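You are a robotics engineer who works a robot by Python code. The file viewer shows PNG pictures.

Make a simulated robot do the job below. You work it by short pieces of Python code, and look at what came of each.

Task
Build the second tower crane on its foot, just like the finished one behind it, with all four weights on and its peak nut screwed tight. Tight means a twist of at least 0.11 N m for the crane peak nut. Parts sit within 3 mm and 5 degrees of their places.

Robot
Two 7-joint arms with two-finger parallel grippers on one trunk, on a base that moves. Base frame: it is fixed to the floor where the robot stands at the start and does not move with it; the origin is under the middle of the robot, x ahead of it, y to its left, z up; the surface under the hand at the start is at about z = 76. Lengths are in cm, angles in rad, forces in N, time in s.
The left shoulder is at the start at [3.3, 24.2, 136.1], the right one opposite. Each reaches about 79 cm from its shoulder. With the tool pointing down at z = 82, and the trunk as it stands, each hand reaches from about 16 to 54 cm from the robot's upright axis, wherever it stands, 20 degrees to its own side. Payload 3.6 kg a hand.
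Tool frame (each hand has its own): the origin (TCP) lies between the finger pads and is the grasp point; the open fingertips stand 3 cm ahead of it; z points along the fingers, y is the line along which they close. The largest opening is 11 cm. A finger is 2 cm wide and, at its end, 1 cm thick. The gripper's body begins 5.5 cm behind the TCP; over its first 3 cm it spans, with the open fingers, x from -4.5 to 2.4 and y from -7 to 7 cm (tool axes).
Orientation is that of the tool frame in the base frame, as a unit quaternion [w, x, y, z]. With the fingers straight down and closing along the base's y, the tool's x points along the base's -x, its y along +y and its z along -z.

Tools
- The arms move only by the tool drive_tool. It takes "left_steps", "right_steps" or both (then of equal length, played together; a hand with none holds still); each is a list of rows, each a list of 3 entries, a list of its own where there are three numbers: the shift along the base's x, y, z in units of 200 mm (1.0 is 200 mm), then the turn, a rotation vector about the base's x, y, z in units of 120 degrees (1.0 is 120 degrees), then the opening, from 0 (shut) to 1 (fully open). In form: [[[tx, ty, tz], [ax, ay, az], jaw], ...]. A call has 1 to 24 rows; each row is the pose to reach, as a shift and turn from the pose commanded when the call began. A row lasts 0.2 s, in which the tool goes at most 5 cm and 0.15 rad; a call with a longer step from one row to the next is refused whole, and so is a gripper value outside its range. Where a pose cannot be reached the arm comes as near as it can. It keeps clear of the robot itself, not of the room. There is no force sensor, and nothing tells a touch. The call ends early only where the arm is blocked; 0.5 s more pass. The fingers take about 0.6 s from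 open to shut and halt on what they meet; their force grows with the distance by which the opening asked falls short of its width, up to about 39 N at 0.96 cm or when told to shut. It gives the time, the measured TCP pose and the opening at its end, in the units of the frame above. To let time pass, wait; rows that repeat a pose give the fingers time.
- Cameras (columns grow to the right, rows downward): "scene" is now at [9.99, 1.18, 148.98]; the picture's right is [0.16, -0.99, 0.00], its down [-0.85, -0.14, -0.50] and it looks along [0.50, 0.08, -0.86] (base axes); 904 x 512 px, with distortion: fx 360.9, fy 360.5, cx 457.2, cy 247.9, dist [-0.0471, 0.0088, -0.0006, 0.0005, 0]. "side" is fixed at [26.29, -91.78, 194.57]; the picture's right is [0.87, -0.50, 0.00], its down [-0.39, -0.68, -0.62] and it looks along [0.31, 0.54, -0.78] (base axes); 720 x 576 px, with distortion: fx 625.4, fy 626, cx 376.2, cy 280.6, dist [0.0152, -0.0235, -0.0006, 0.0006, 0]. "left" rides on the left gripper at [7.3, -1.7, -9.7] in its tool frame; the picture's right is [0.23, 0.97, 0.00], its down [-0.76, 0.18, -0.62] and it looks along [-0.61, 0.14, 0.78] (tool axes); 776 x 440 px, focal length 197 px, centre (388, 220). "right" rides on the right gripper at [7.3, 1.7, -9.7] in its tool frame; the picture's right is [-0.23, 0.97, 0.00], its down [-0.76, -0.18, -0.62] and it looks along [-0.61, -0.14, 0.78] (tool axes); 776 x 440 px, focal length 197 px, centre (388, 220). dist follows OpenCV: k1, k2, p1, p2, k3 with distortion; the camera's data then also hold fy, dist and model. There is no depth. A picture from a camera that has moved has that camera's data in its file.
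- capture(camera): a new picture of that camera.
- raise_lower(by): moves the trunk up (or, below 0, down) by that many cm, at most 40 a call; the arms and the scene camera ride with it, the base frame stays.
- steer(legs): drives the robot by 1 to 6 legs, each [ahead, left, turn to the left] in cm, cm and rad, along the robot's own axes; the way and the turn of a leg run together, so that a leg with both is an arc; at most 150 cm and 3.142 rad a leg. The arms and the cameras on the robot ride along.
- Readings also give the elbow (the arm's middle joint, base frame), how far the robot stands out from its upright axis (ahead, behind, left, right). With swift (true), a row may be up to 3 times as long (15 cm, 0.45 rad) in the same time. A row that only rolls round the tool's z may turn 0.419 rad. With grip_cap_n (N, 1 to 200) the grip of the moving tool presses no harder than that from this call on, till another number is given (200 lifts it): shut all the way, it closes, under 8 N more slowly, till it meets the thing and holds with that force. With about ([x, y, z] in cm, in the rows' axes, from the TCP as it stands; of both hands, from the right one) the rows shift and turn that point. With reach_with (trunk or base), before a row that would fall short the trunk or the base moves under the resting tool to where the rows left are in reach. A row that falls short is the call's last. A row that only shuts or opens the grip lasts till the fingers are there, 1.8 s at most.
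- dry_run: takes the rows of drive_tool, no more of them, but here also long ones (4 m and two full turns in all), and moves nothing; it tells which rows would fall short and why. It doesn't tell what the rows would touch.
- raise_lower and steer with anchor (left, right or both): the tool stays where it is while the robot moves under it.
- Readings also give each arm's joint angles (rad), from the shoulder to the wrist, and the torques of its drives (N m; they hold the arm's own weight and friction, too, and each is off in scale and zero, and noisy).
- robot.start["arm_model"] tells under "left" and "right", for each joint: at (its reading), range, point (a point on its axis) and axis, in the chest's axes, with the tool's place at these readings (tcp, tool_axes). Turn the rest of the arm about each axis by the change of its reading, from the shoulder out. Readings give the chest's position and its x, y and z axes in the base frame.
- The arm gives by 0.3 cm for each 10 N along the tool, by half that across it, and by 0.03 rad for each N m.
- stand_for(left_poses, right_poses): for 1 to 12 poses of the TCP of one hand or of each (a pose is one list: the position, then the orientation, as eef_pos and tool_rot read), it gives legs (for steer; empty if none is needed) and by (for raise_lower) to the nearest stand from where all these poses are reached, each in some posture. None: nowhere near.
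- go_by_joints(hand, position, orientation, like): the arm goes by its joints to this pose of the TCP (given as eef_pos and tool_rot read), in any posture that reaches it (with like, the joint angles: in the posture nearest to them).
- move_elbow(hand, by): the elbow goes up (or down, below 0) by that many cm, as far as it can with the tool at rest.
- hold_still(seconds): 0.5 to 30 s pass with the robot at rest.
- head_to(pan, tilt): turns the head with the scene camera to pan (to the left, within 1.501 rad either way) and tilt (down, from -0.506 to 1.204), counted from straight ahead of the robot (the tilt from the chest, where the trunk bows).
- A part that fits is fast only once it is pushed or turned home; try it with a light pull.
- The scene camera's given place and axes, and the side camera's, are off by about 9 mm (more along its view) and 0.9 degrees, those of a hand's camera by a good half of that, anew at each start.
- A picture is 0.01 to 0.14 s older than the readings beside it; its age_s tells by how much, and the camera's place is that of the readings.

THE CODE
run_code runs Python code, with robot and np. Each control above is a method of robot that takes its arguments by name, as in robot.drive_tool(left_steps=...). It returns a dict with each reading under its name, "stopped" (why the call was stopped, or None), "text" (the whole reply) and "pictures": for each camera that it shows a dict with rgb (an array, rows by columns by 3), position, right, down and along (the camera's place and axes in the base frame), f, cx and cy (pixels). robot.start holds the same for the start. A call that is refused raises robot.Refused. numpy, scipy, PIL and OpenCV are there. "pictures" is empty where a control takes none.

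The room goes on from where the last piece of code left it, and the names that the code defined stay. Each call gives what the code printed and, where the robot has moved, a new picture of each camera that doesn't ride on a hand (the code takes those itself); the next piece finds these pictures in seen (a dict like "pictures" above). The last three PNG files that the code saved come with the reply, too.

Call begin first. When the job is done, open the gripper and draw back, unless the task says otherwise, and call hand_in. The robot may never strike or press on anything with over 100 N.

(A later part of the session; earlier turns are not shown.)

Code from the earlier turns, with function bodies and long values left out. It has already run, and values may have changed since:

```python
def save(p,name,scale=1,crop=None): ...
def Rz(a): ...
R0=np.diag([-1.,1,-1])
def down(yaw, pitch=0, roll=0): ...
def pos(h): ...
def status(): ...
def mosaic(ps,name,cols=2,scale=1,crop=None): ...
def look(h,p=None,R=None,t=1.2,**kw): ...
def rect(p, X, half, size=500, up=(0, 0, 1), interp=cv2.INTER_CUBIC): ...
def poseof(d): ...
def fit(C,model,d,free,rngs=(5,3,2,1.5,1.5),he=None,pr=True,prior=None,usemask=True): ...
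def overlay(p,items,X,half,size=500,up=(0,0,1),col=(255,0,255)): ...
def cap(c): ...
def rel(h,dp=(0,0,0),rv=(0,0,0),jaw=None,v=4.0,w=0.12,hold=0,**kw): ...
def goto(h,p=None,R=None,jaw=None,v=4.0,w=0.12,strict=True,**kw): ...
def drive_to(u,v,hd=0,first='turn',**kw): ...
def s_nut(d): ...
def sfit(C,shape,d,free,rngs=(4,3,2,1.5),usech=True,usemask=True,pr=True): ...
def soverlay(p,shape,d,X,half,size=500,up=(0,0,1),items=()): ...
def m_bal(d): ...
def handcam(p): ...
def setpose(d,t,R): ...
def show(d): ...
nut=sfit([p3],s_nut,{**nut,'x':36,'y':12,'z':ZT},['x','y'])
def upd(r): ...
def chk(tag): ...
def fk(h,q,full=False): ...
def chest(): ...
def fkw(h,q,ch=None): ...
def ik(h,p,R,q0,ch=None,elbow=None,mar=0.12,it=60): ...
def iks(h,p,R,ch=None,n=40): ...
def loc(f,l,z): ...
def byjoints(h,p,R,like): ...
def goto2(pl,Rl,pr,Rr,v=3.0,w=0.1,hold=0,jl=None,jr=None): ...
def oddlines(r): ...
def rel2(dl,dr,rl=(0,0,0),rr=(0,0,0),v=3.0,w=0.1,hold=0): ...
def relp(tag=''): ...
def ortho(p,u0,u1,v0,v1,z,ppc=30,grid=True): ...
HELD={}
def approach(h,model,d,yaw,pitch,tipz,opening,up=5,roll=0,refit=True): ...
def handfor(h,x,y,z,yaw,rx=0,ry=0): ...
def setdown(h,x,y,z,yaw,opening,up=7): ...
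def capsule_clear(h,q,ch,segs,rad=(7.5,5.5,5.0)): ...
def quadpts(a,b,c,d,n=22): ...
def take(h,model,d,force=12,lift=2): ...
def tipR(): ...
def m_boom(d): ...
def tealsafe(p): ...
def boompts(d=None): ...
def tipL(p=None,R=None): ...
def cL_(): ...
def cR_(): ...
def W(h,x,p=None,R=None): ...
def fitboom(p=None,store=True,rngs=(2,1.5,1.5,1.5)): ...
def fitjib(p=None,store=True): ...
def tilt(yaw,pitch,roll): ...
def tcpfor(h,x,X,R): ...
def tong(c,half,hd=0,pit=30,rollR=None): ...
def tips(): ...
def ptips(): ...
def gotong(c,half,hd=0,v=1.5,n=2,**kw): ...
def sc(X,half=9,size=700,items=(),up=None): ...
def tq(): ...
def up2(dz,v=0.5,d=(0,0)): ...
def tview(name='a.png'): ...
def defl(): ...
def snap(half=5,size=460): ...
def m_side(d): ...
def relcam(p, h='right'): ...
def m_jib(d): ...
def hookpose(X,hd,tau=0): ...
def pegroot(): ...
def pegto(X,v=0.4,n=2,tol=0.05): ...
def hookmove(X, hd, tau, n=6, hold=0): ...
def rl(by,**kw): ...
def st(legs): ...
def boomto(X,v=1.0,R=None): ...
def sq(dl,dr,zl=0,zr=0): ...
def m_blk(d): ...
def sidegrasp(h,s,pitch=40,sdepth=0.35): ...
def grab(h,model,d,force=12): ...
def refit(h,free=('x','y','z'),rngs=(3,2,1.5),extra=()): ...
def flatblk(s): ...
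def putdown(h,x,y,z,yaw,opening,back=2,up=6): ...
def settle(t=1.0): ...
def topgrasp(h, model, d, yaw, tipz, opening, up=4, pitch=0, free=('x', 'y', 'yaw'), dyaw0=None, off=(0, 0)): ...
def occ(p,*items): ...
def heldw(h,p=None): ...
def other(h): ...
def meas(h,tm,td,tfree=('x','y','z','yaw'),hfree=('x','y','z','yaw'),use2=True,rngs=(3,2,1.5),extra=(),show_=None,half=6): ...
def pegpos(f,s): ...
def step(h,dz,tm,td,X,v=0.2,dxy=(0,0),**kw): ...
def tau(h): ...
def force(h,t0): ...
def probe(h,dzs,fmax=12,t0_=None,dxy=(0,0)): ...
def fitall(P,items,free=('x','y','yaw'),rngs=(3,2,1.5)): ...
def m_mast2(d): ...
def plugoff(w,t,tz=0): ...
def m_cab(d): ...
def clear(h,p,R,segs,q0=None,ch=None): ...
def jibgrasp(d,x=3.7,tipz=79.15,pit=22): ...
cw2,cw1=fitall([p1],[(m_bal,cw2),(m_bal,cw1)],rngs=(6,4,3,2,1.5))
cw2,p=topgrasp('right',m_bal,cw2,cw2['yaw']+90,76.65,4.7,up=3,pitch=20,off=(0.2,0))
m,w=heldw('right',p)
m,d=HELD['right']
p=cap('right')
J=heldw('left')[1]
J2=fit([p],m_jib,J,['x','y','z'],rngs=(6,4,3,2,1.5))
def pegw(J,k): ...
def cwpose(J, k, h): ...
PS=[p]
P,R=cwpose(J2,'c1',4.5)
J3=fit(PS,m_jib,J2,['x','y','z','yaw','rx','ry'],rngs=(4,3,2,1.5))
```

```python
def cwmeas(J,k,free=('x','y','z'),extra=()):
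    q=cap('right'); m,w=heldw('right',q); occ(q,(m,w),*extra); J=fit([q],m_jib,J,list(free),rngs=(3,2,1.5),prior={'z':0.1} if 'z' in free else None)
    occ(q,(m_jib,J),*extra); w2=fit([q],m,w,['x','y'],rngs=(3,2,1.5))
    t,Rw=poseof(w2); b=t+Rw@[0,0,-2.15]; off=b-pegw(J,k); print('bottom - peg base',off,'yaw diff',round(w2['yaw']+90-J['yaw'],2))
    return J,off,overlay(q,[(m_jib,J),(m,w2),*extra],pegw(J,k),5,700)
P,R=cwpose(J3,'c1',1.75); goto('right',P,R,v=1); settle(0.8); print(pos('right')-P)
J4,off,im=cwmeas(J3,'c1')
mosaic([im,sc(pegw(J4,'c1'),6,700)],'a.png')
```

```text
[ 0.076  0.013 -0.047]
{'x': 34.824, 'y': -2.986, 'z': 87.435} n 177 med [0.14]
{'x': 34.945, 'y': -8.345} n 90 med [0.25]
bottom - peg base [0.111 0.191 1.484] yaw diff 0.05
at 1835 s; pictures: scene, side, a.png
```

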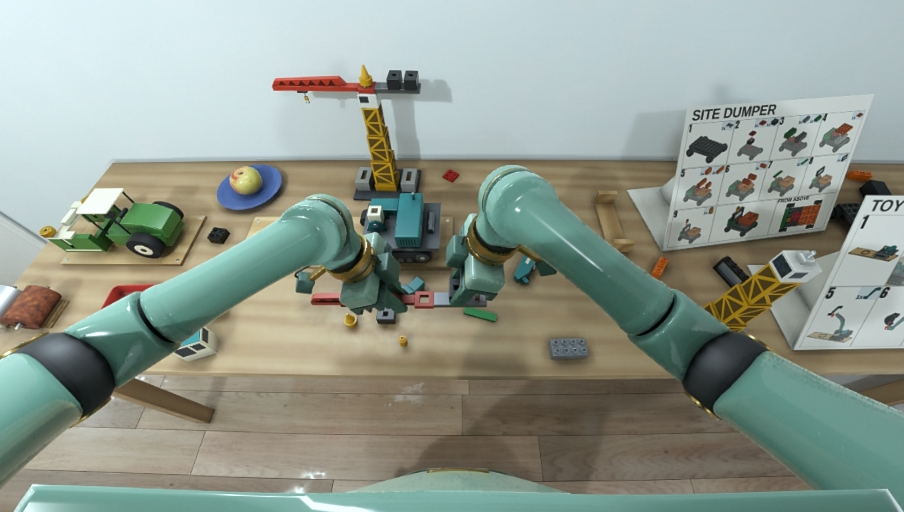

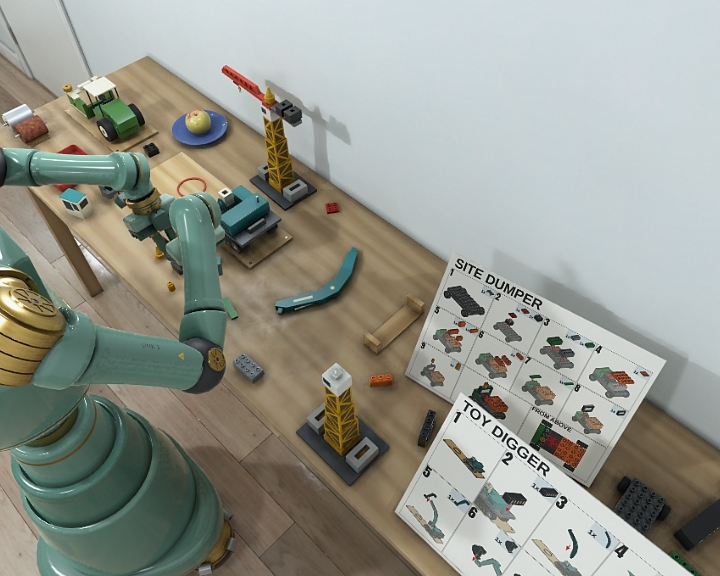

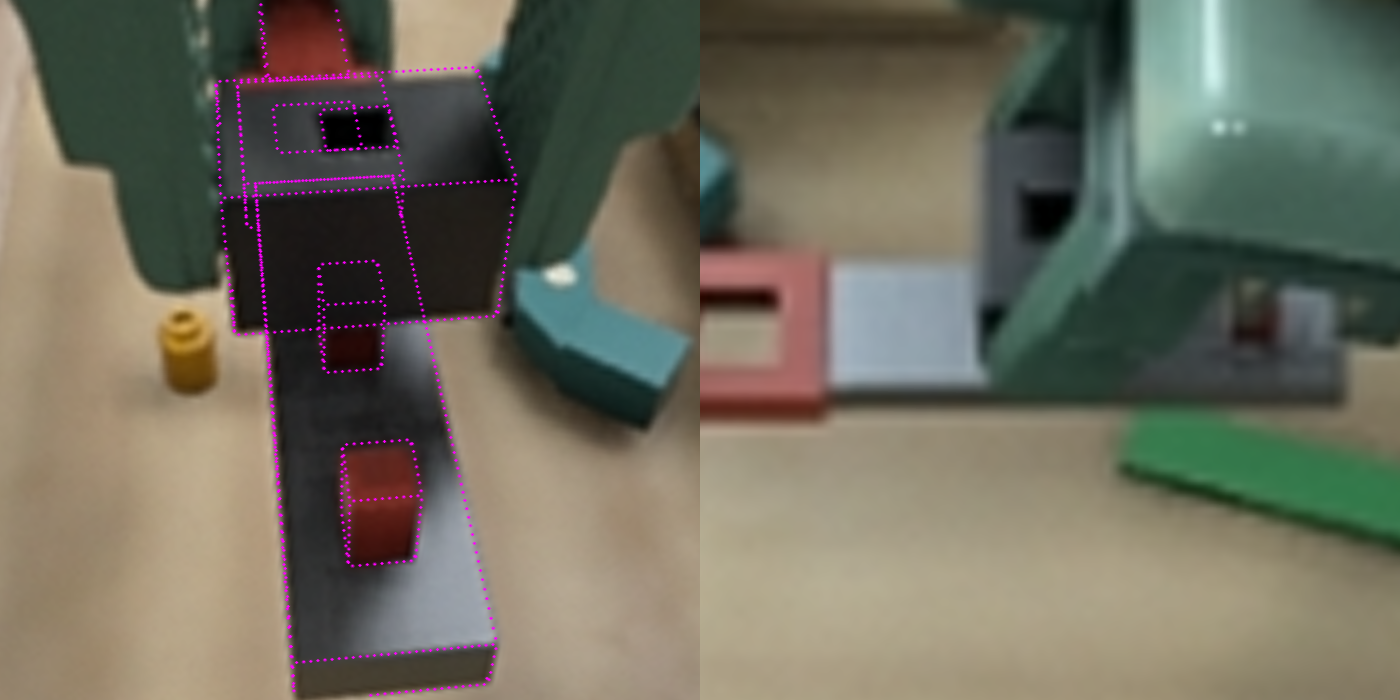

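```python
rel('right',(-0.11,-0.17,0),v=0.3); settle(0.7)
J4,off,im=cwmeas(J4,'c1'); ims=[im]
t0=tau('left'); t0r=tau('right')
for dz in(-0.35,-0.35):
    rel('right',(0,0,dz),v=0.2); settle(0.7); print('F',force('left',t0),force('right',t0r)); J5,off,im=cwmeas(J4,'c1'); ims.append(im)
mosaic(ims,'a.png',cols=3,scale=0.75)
```

```text
{'x': 34.803, 'y': -3.04, 'z': 87.415} n 167 med [0.19]
{'x': 34.737, 'y': -8.532} n 92 med [0.28]
bottom - peg base [-0.075  0.057  1.543] yaw diff 0.07
F [ 1.1 -0.7  1.1] [-0.8  0.2 -0.5]
{'x': 34.777, 'y': -3.007, 'z': 87.408} n 164 med [0.15]
{'x': 34.788, 'y': -8.53} n 93 med [0.29]
bottom - peg base [0.003 0.024 1.234] yaw diff 0.05
F [ 0.9 -0.4 -0.2] [-1.4 -0.2  0.3]
{'x': 34.695, 'y': -3.045, 'z': 87.395} n 175 med [0.14]
{'x': 34.71, 'y': -8.55} n 93 med [0.28]
bottom - peg base [0.006 0.043 0.804] yaw diff 0.08
at 1839 s; pictures: scene, side, a.png
```

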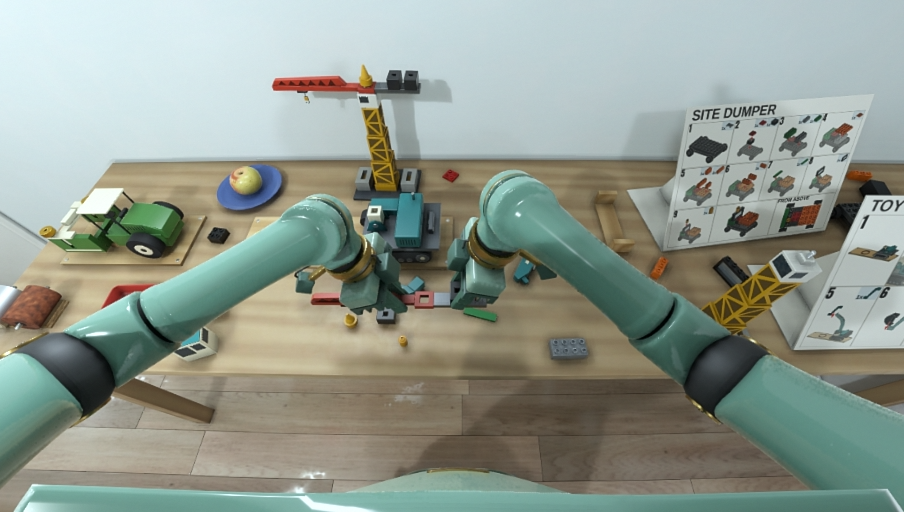

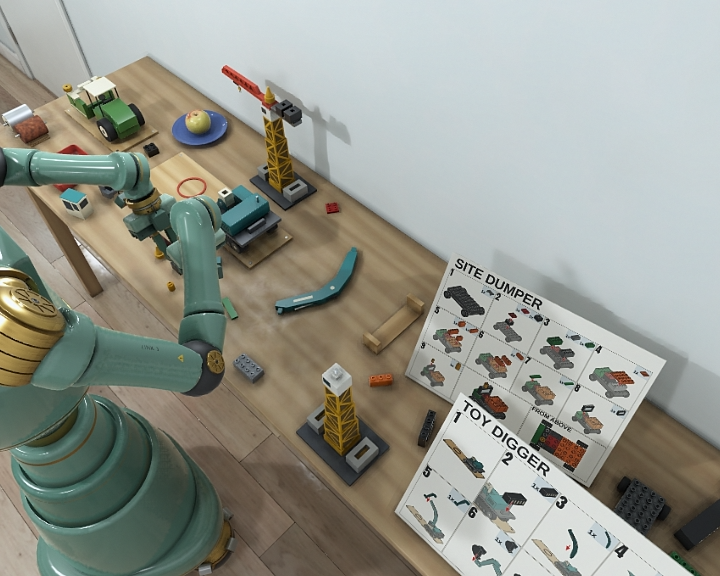

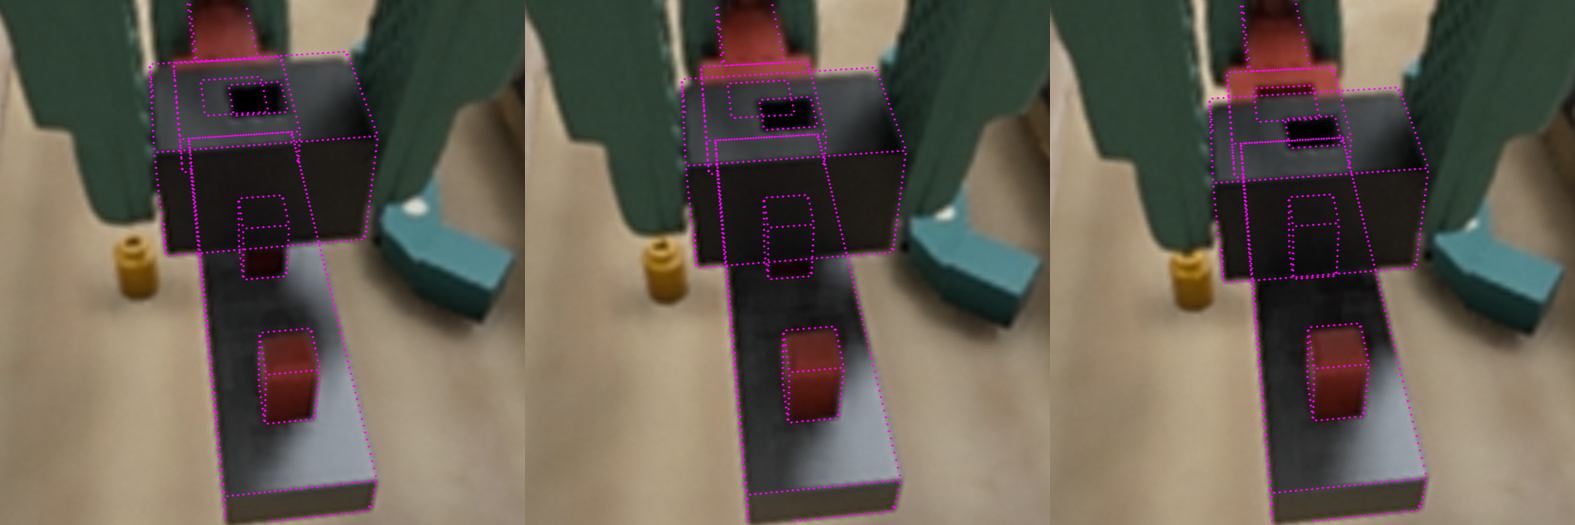

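```python
ims=[]
for dz in(-0.35,-0.35):
    rel('right',(0,0,dz),v=0.2); settle(0.7); print('F',force('left',t0),force('right',t0r)); J5,off,im=cwmeas(J5,'c1'); ims.append(im)
rel('right',jaw=5.0/11,hold=3); settle(0.5)
mW,W1=heldw('right'); del HELD['right']
rel('right',(0,-1.0,3.5),v=1); settle(0.8); q=cap('right')
J6,W1=fitall([q],[(m_jib,J5),(m_bal,W1)],free=('x','y','z'))
print('cw rel peg',poseof(W1)[0]-pegw(J6,'c1'))
ims.append(overlay(q,[(m_jib,J6),(m_bal,W1)],pegw(J6,'c1'),5,700))
mosaic(ims,'a.png',cols=3,scale=0.75); save(sc(pegw(J6,'c1'),8,800),'b.png')
```

```text
F [ 0.  -0.4 -0.1] [-0.  -0.   1.1]
{'x': 34.819, 'y': -2.925, 'z': 87.572} n 177 med [0.17]
{'x': 34.84, 'y': -8.43} n 92 med [0.27]
bottom - peg base [0.009 0.044 0.474] yaw diff -0.01
F [ 0.2 -1.2 -0.3] [-0.3  0.5  0.3]
{'x': 34.883, 'y': -2.945, 'z': 87.493} n 181 med [0.16]
{'x': 34.901, 'y': -8.441} n 76 med [0.35]
bottom - peg base [0.007 0.051 0.046] yaw diff -0.06
{'x': 34.723, 'y': -3.03, 'z': 87.475} n 171 med [0.15]
{'x': 34.737, 'y': -8.365, 'z': 89.494} n 87 med [0.2]
cw rel peg [0.016 0.249 1.946]
at 1845 s; pictures: scene, side, a.png, b.png
```

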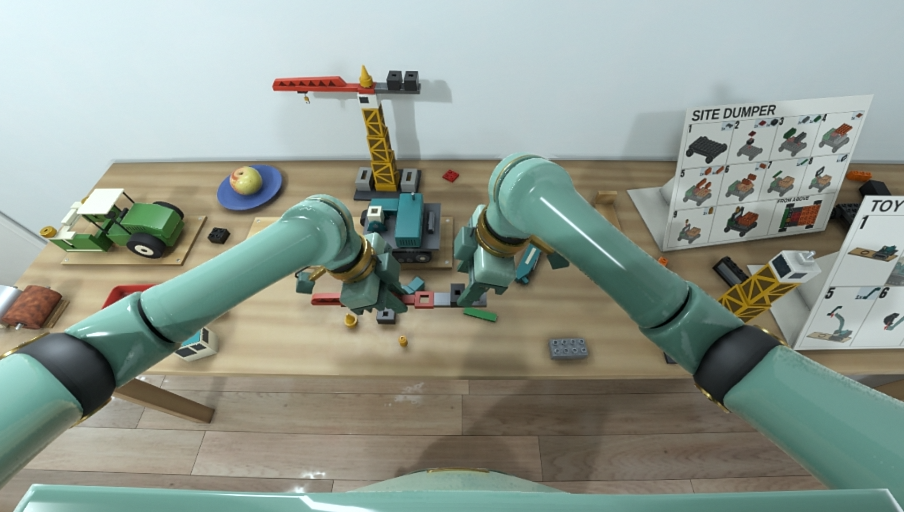

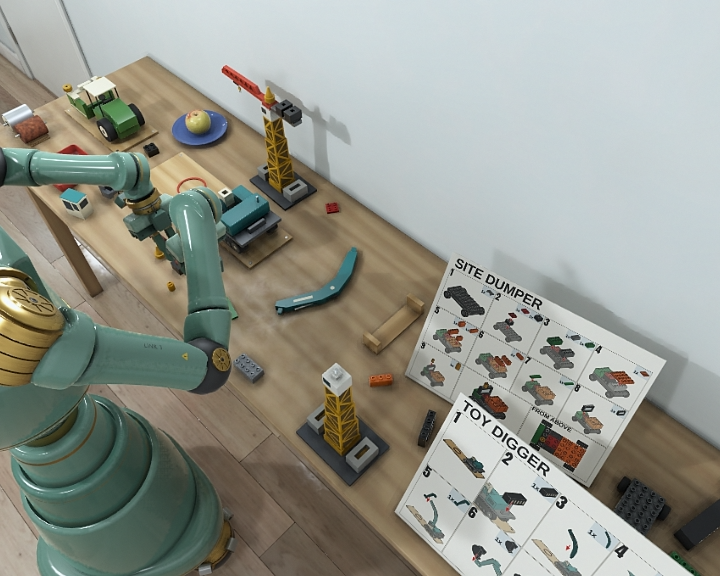

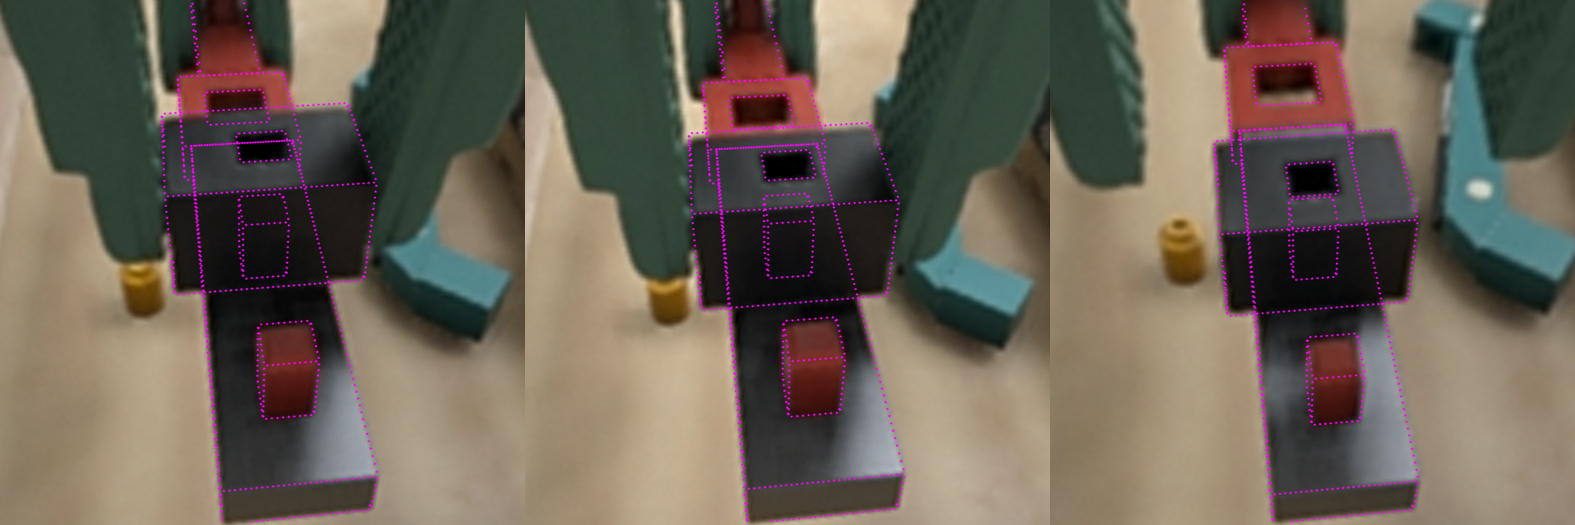

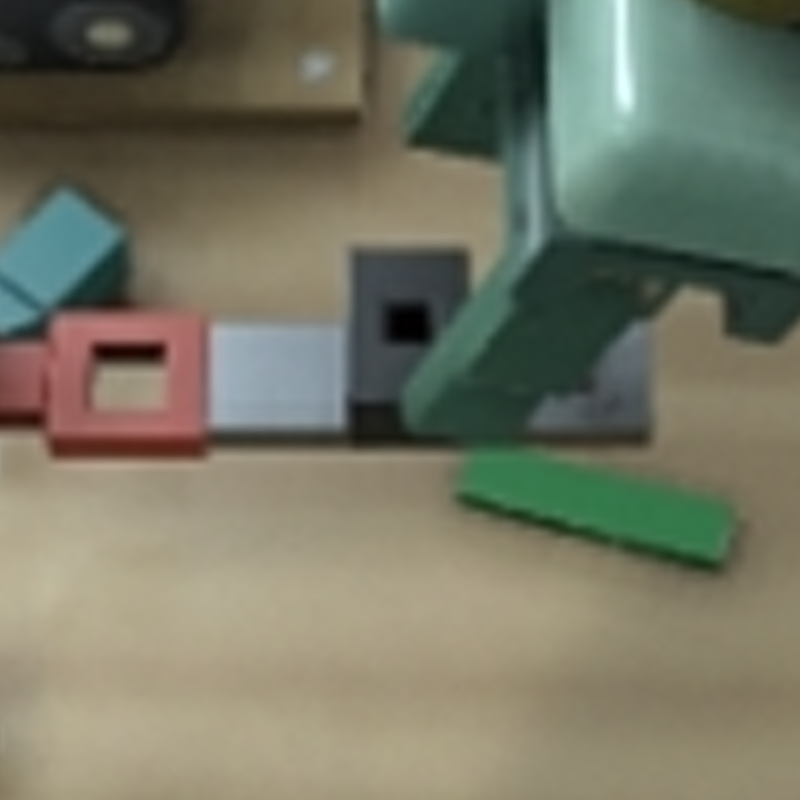

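```python
goto('right',(35,-20,96),v=2.5)
goto('left',(36,26,91.5),down(-90,22),v=2)
drive_to(-6,-3,0)
goto('right',(35,-6,90),down(0,20),v=3)
R=down(0,20); p1=look('right',np.array([36.5,5.2,76.5])-3*R[:,2]+[0,0,7],R,v=2.5)
cw1=fit([p1],m_bal,cw1,['x','y','yaw'],rngs=(6,4,3,2,1.5)); status()
nut=sfit([p1],s_nut,nut,['x','y'])
save(soverlay(p1,s_nut,nut,(36.5,7,77),8,1000,up=(1,0,0),items=[(m_bal,cw1)]),'a.png')
```

```text
robot at [-5.949 -2.835 -0.212]
{'x': 36.475, 'y': 5.329, 'yaw': -90.186} n 100 med [0.21]
t 1856.9 robot [-5.945 -2.857 -0.212] chest [ -3.087  -2.779 128.53 ] travel [-39.8, 36.5]
left [35.95  31.704 91.63 ] z [-0.001 -0.375 -0.927] y [ 1.     0.002 -0.002] gap 1.5 elbow [  8.856  47.402 114.72 ] q [0.56, 1.072, -0.737, 1.651, 1.932, -1.536, -0.787]
right [35.623  5.014 86.5  ] z [ 0.343  0.002 -0.939] y [0.001 1.    0.003] gap 4.96 elbow [ 12.963 -19.063 101.67 ] q [0.506, -0.185, -0.97, 1.372, 0.581, -1.906, 1.592]
{'x': 35.742, 'y': 12.202} n 107 med 0.37
at 1857 s; pictures: scene, side, a.png
```

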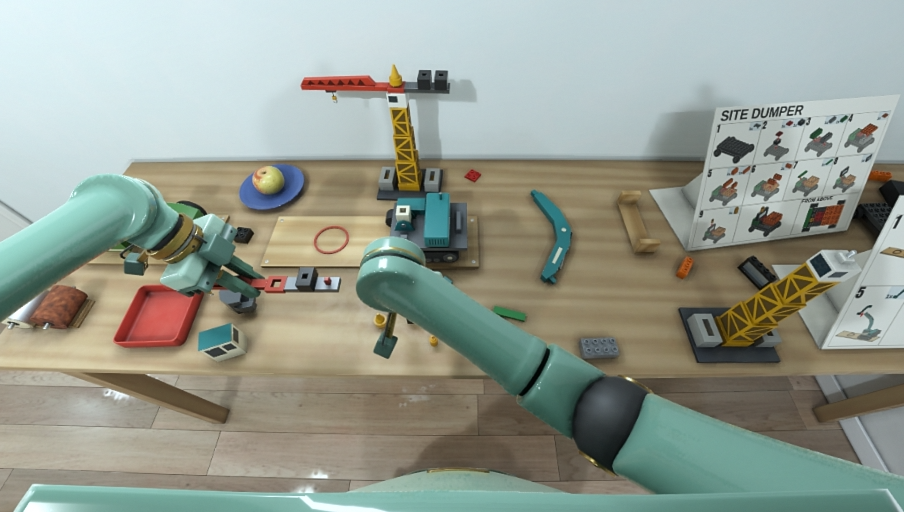

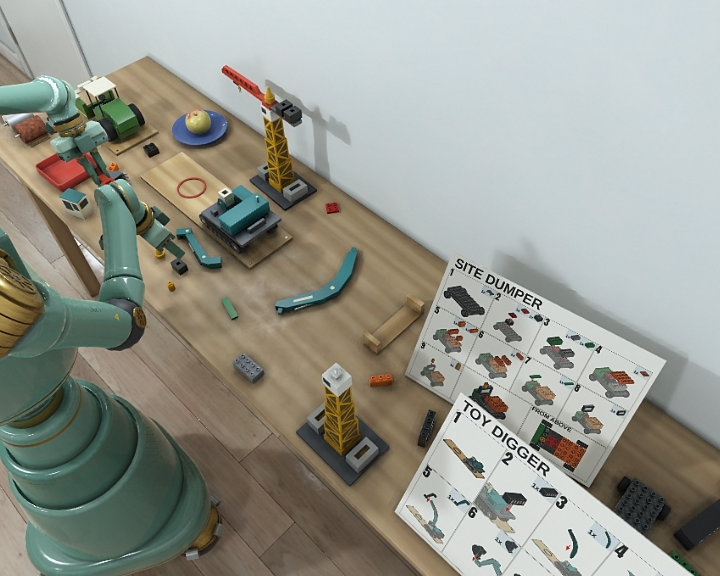

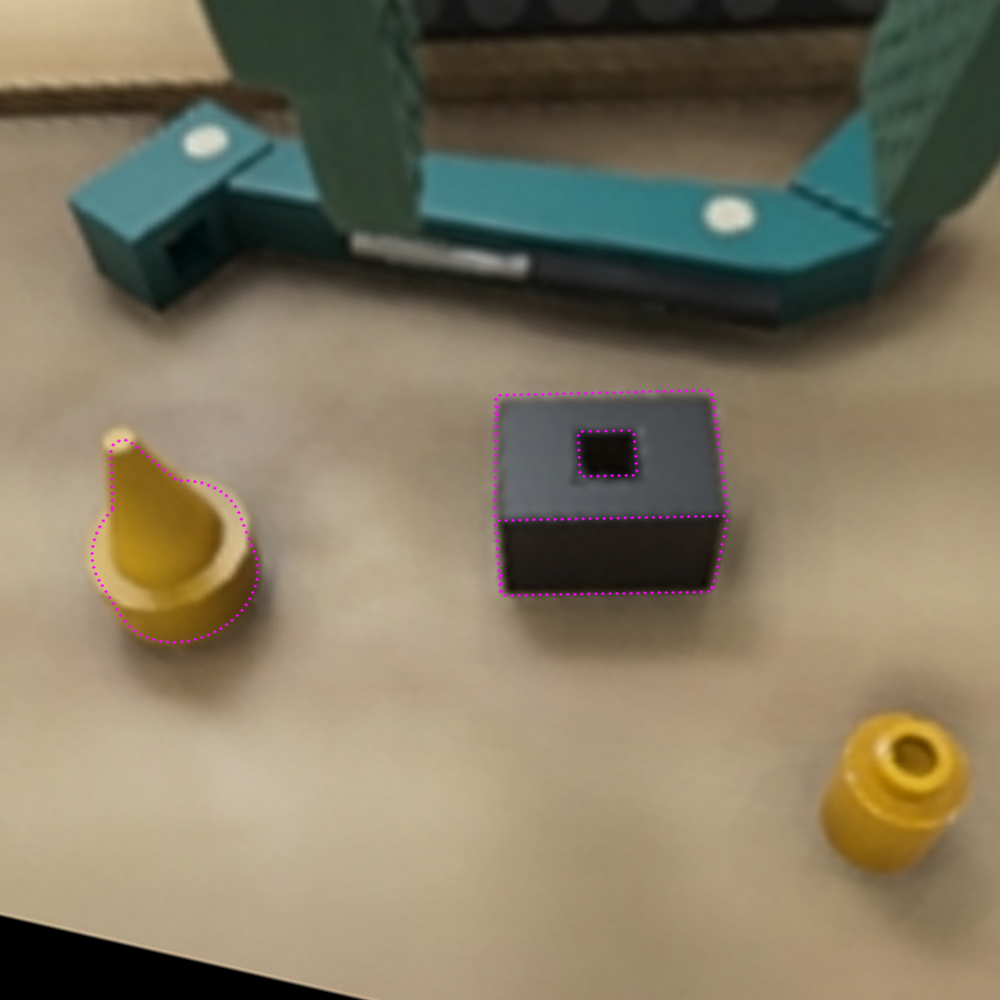

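```python
cw1,p=topgrasp('right',m_bal,cw1,cw1['yaw']+90,76.65,4.7,up=3,pitch=20,off=(0.1,0))
p=grab('right',m_bal,cw1,force=15); show(HELD['right'][1])
rel('right',(0,0,3),v=1); settle(); p=refit('right',('x','y'))
goto('right',(35,-3,90),v=2.5)
P,R=handfor('right',35,-15,95,0); goto('right',P,R,v=3,w=0.12)
P,R=handfor('left',35,0,87.5,90); goto('left',P+[0,12,3],R,v=2); goto('left',P,R,v=1.5)
settle(); status()
J=heldw('left')[1]
def wonpeg(J,k):
    t,Rj=poseof(J); return setpose(cw1,pegw(J,k)+Rj[:,2]*2.15,Rj@Rz(-90))
PS=[]
P,R=cwpose(J,'c2',4.5)
for dp in[(-3,-1,1),(3,-1,1),(0,0,0)]:
    q=look('right',P+dp,R,v=2,t=0.8); occ(q,heldw('right',q),(m_bal,wonpeg(J,'c1'))); PS.append(q)
J3=fit(PS,m_jib,J,['x','y','z'],rngs=(4,3,2,1.5)); J3=fit(PS,m_jib,J3,['x','y','z','yaw','rx'],rngs=(3,2,1.5)); show(J)
mosaic([overlay(q,[(m_jib,J3),heldw('right',q),(m_bal,wonpeg(J3,'c1'))],pegw(J3,'c2'),6,600) for q in PS],'a.png',cols=3)
```

```text
{'x': 36.385, 'y': 5.262, 'yaw': -89.818} n 115 med [0.32]
{'x': 36.447, 'y': 5.253, 'yaw': -90.296} n 118 med [0.26]
offset [-0.483 -0.059  1.545] yaw err 0.63
gap 3.37
{'x': 0.449, 'y': 0.0, 'z': -1.449, 'yaw': -90.0, 'rx': 0.0, 'ry': 20.267}
{'x': 0.449, 'y': 0.0, 'z': -1.449, 'yaw': -90.0, 'rx': 0.0, 'ry': 20.267}
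{'x': 0.438, 'y': 0.009} n 94 med [0.36]
t 1876.6 robot [-5.945 -2.857 -0.212] chest [ -3.067  -2.816 128.47 ] travel [-39.8, 36.5]
left [34.925  4.819 88.62 ] z [ 0.003 -0.381 -0.925] y [ 1.    -0.002  0.004] gap 1.5 elbow [ 16.497  34.703 105.71 ] q [0.682, 0.52, -1.016, 1.745, 1.473, -1.583, -0.164]
right [ 35.078 -15.785  96.23 ] z [-0.007  0.35  -0.937] y [-1.    -0.     0.007] gap 3.37 elbow [ 15.537 -42.249 106.13 ] q [0.646, 0.564, -0.74, 1.916, 1.733, -2.005, 0.002]
{'x': 34.968, 'y': 0.093, 'z': 87.508} n 271 med [0.2  0.75 0.22]
{'x': 34.959, 'y': 0.095, 'z': 87.537, 'yaw': 89.929, 'rx': -0.006} n 271 med [0.2  0.76 0.25]
{'x': 34.918, 'y': 0.022, 'z': 87.645, 'yaw': 89.866, 'rx': -0.199, 'ry': -0.23}
at 1882 s; pictures: scene, side, a.png
```

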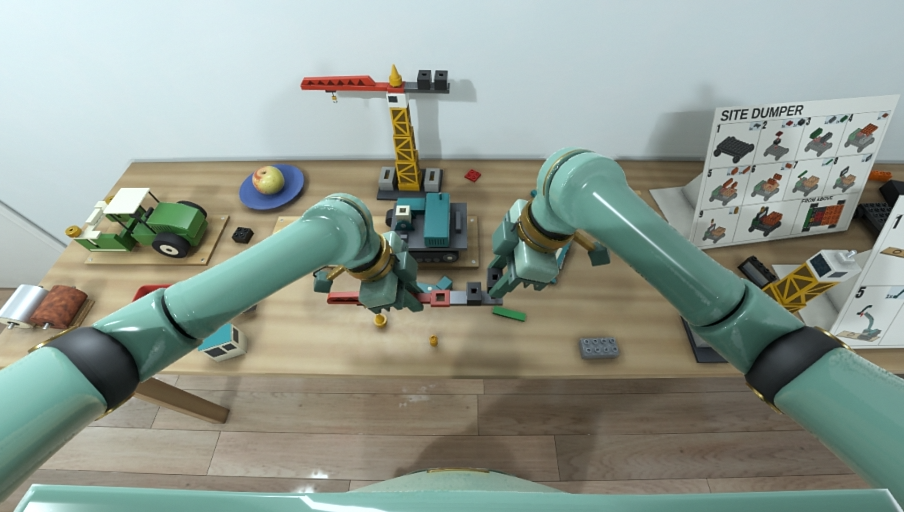

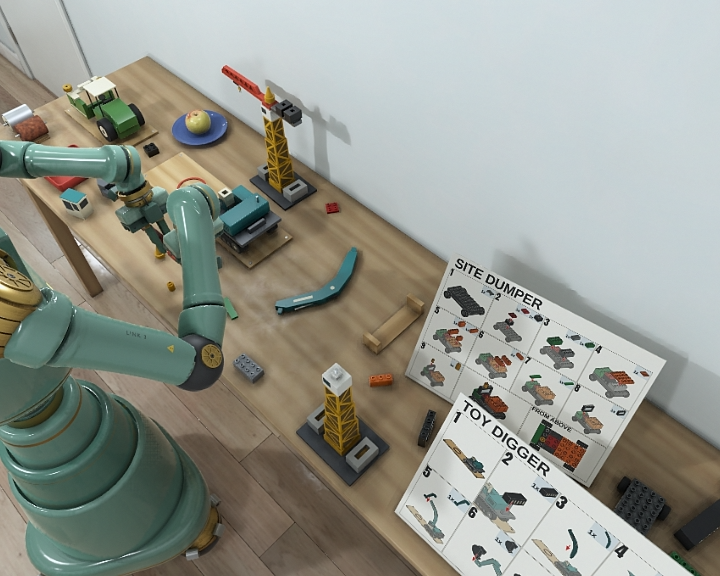

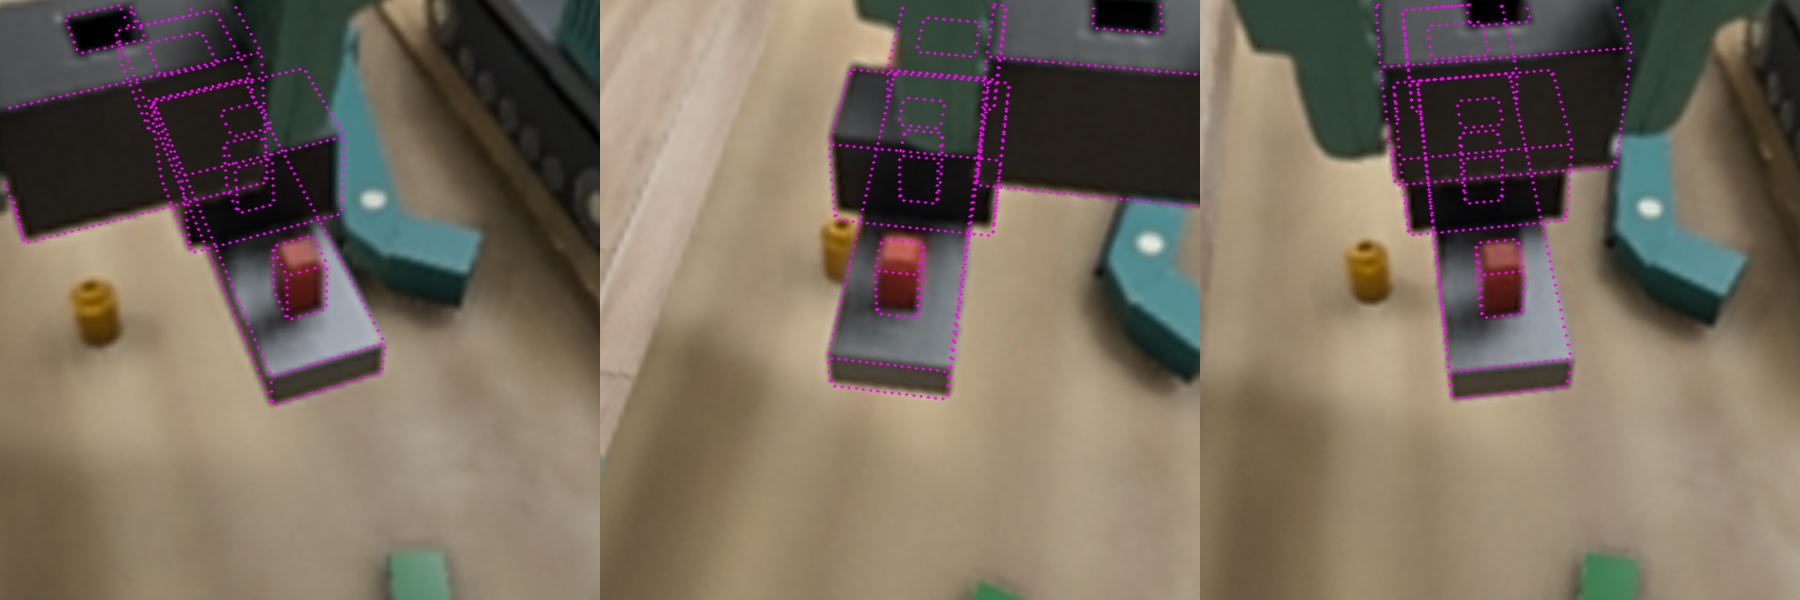

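```python
P,R=cwpose(J3,'c2',1.9); goto('right',P,R,v=1); settle(0.8); print(pos('right')-P)
ex=[(m_bal,wonpeg(J3,'c1'))]
J4,off,im=cwmeas(J3,'c2',extra=ex)
s=cap('scene')
mosaic([im,rect(s,pegw(J4,'c2'),6,700,up=(1,0,0.01))['rgb']],'a.png'); print(s['position'],pegw(J4,'c2'))
```

```text
[-0.171 -0.08   0.045]
{'x': 34.961, 'y': 0.139, 'z': 87.493} n 96 med [0.22]
{'x': 34.793, 'y': -8.709} n 97 med [0.28]
bottom - peg base [-0.135 -0.081  2.018] yaw diff -0.16
[  6.779  -2.899 141.95 ] [34.95  -8.629 87.494]
at 1884 s; pictures: scene, side, a.png
```

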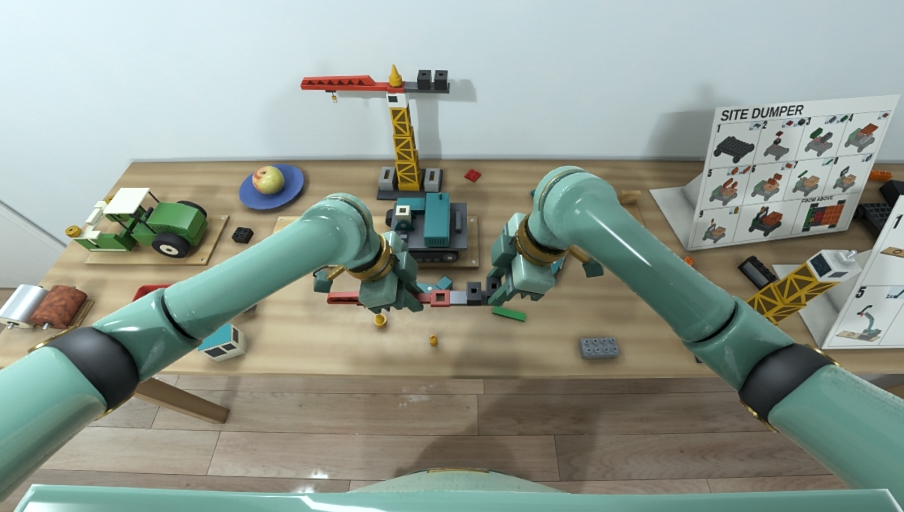

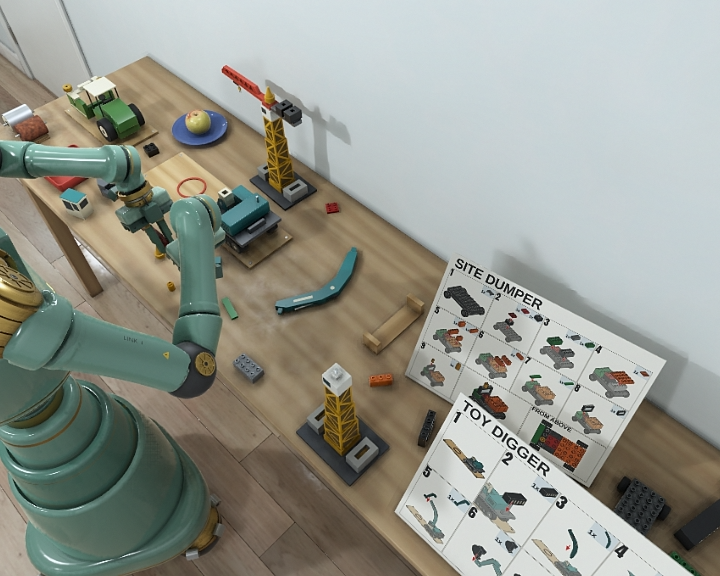

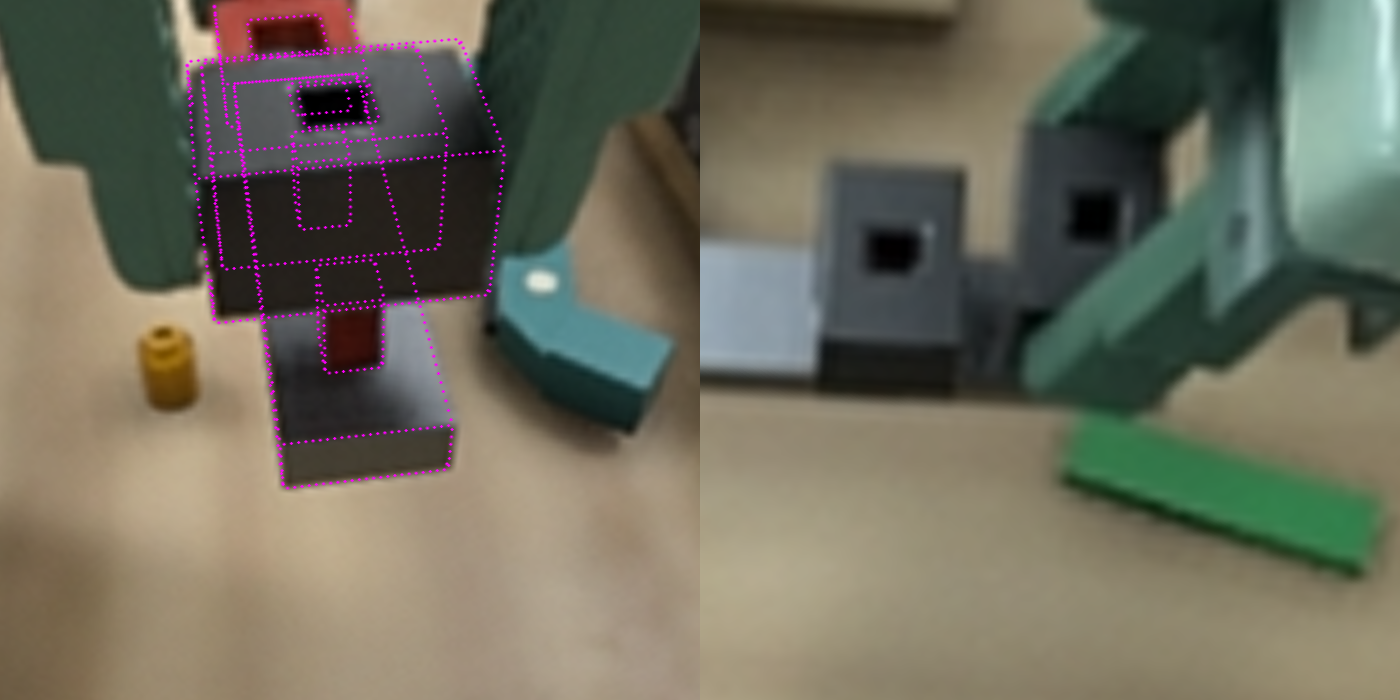

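```python
p=refit('right',('x','y','z')); m,d=HELD['right']; d['x']-=0.12; d['z']+=0.175; show(d)
J4,off,im=cwmeas(J4,'c2',extra=ex)
rel('right',(-off[0],-off[1],1.55-off[2]),v=0.3); settle(0.7)
J4,off,im=cwmeas(J4,'c2',extra=ex); ims=[im]
if abs(off[:2]).max()>0.07:
    rel('right',(-off[0]*0.8,-off[1]*0.8,0),v=0.3); settle(0.7); J4,off,im=cwmeas(J4,'c2',extra=ex); ims=[im]
t0=tau('left'); t0r=tau('right')
for dz in(-0.35,-0.35):
    rel('right',(0,0,dz),v=0.2); settle(0.7); print('F',force('left',t0),force('right',t0r)); J5,off,im=cwmeas(J4,'c2',extra=ex); ims.append(im)
mosaic(ims,'a.png',cols=3,scale=0.75)
```

```text
{'x': 0.438, 'y': 0.009, 'z': -1.449, 'yaw': -90.0, 'rx': 0.0, 'ry': 20.267}
{'x': 0.578, 'y': 0.007, 'z': -1.672} n 94 med [0.14]
{'x': 0.458, 'y': 0.007, 'z': -1.497, 'yaw': -90.0, 'rx': 0.0, 'ry': 20.267}
{'x': 34.961, 'y': 0.146, 'z': 87.485} n 97 med [0.2]
{'x': 34.794, 'y': -8.657} n 95 med [0.26]
bottom - peg base [-0.134 -0.036  1.988] yaw diff -0.16
{'x': 34.927, 'y': 0.232, 'z': 87.473} n 90 med [0.19]
{'x': 34.819, 'y': -8.588} n 93 med [0.29]
bottom - peg base [-0.077 -0.052  1.593] yaw diff -0.12
{'x': 34.926, 'y': 0.217, 'z': 87.458} n 90 med [0.2]
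{'x': 34.893, 'y': -8.596} n 94 med [0.29]
bottom - peg base [ 0.002 -0.044  1.606] yaw diff -0.16
F [ 0.7 -2.5  1.8] [-1.1  0.6 -0.8]
{'x': 34.945, 'y': 0.084, 'z': 87.483} n 85 med [0.13]
{'x': 34.972, 'y': -8.735} n 95 med [0.27]
bottom - peg base [ 0.057 -0.053  1.333] yaw diff -0.17
F [ 0.4 -2.4  0.2] [-0.7  1.8  2. ]
{'x': 34.965, 'y': 0.29, 'z': 87.562} n 75 med [0.16]
{'x': 34.985, 'y': -8.666} n 91 med [0.3]
bottom - peg base [ 0.049 -0.199  0.899] yaw diff -0.18
at 1890 s; pictures: scene, side, a.png
```

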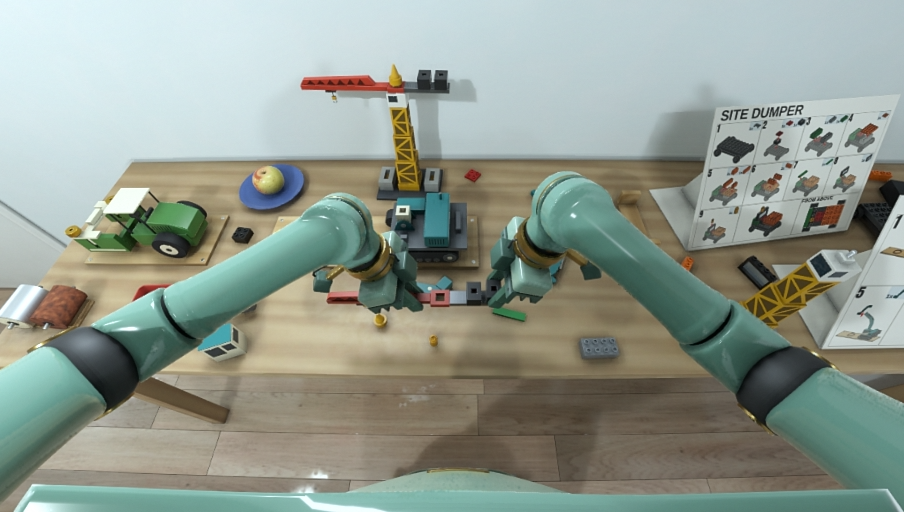

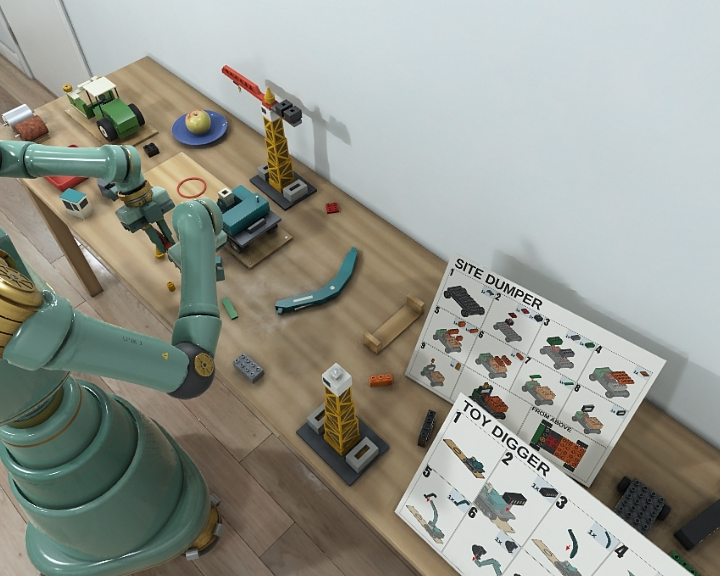

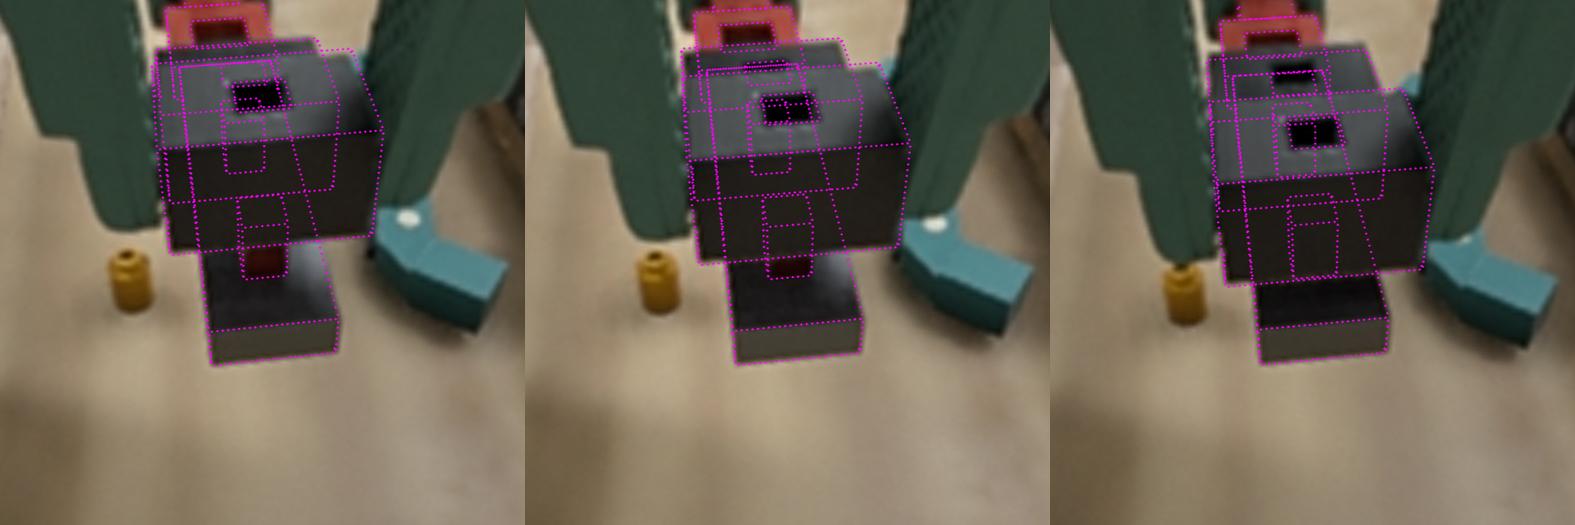

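```python
ims=[]
for dp in((-0.04,0.06,-0.4),(0,0,-0.38)):
    rel('right',dp,v=0.2); settle(0.7); print('F',force('left',t0),force('right',t0r)); J5,off,im=cwmeas(J4,'c2',extra=ex); ims.append(im)
if off[2]<0.3 and abs(J5['z']-87.5)<0.2:
    rel('right',jaw=5.0/11,hold=3); settle(0.5); del HELD['right']
    rel('right',(0,-1.5,4),v=1); settle(0.8); q=cap('right')
    J6,W1,W2=fitall([q],[(m_jib,J5),(m_bal,wonpeg(J5,'c1')),(m_bal,wonpeg(J5,'c2'))],free=('x','y','z'))
    ims.append(overlay(q,[(m_jib,J6),(m_bal,W1),(m_bal,W2)],pegw(J6,'c2'),5,700))
mosaic(ims,'a.png',cols=3,scale=0.75); save(sc(pegw(J6,'c1'),8,800),'b.png')
```

```text
F [-0.2 -2.8  0.5] [-0.8  1.8  0.3]
{'x': 34.996, 'y': 0.11, 'z': 87.545} n 72 med [0.16]
{'x': 34.995, 'y': -8.795} n 92 med [0.3]
bottom - peg base [ 0.03  -0.147  0.524] yaw diff -0.16
F [ 0.1 -3.4  1. ] [-0.6  3.2 -1.1]
{'x': 34.968, 'y': 0.104, 'z': 87.513} n 62 med [0.13]
{'x': 34.993, 'y': -8.689} n 70 med [0.15]
bottom - peg base [ 0.058 -0.033  0.084] yaw diff -0.22
{'x': 34.956, 'y': 0.092, 'z': 87.422} n 62 med [0.16]
{'x': 34.928, 'y': -5.327, 'z': 89.513} n 50 med [0.12]
{'x': 34.955, 'y': -8.617, 'z': 89.636} n 87 med [0.13]
at 1897 s; pictures: scene, side, a.png, b.png
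```

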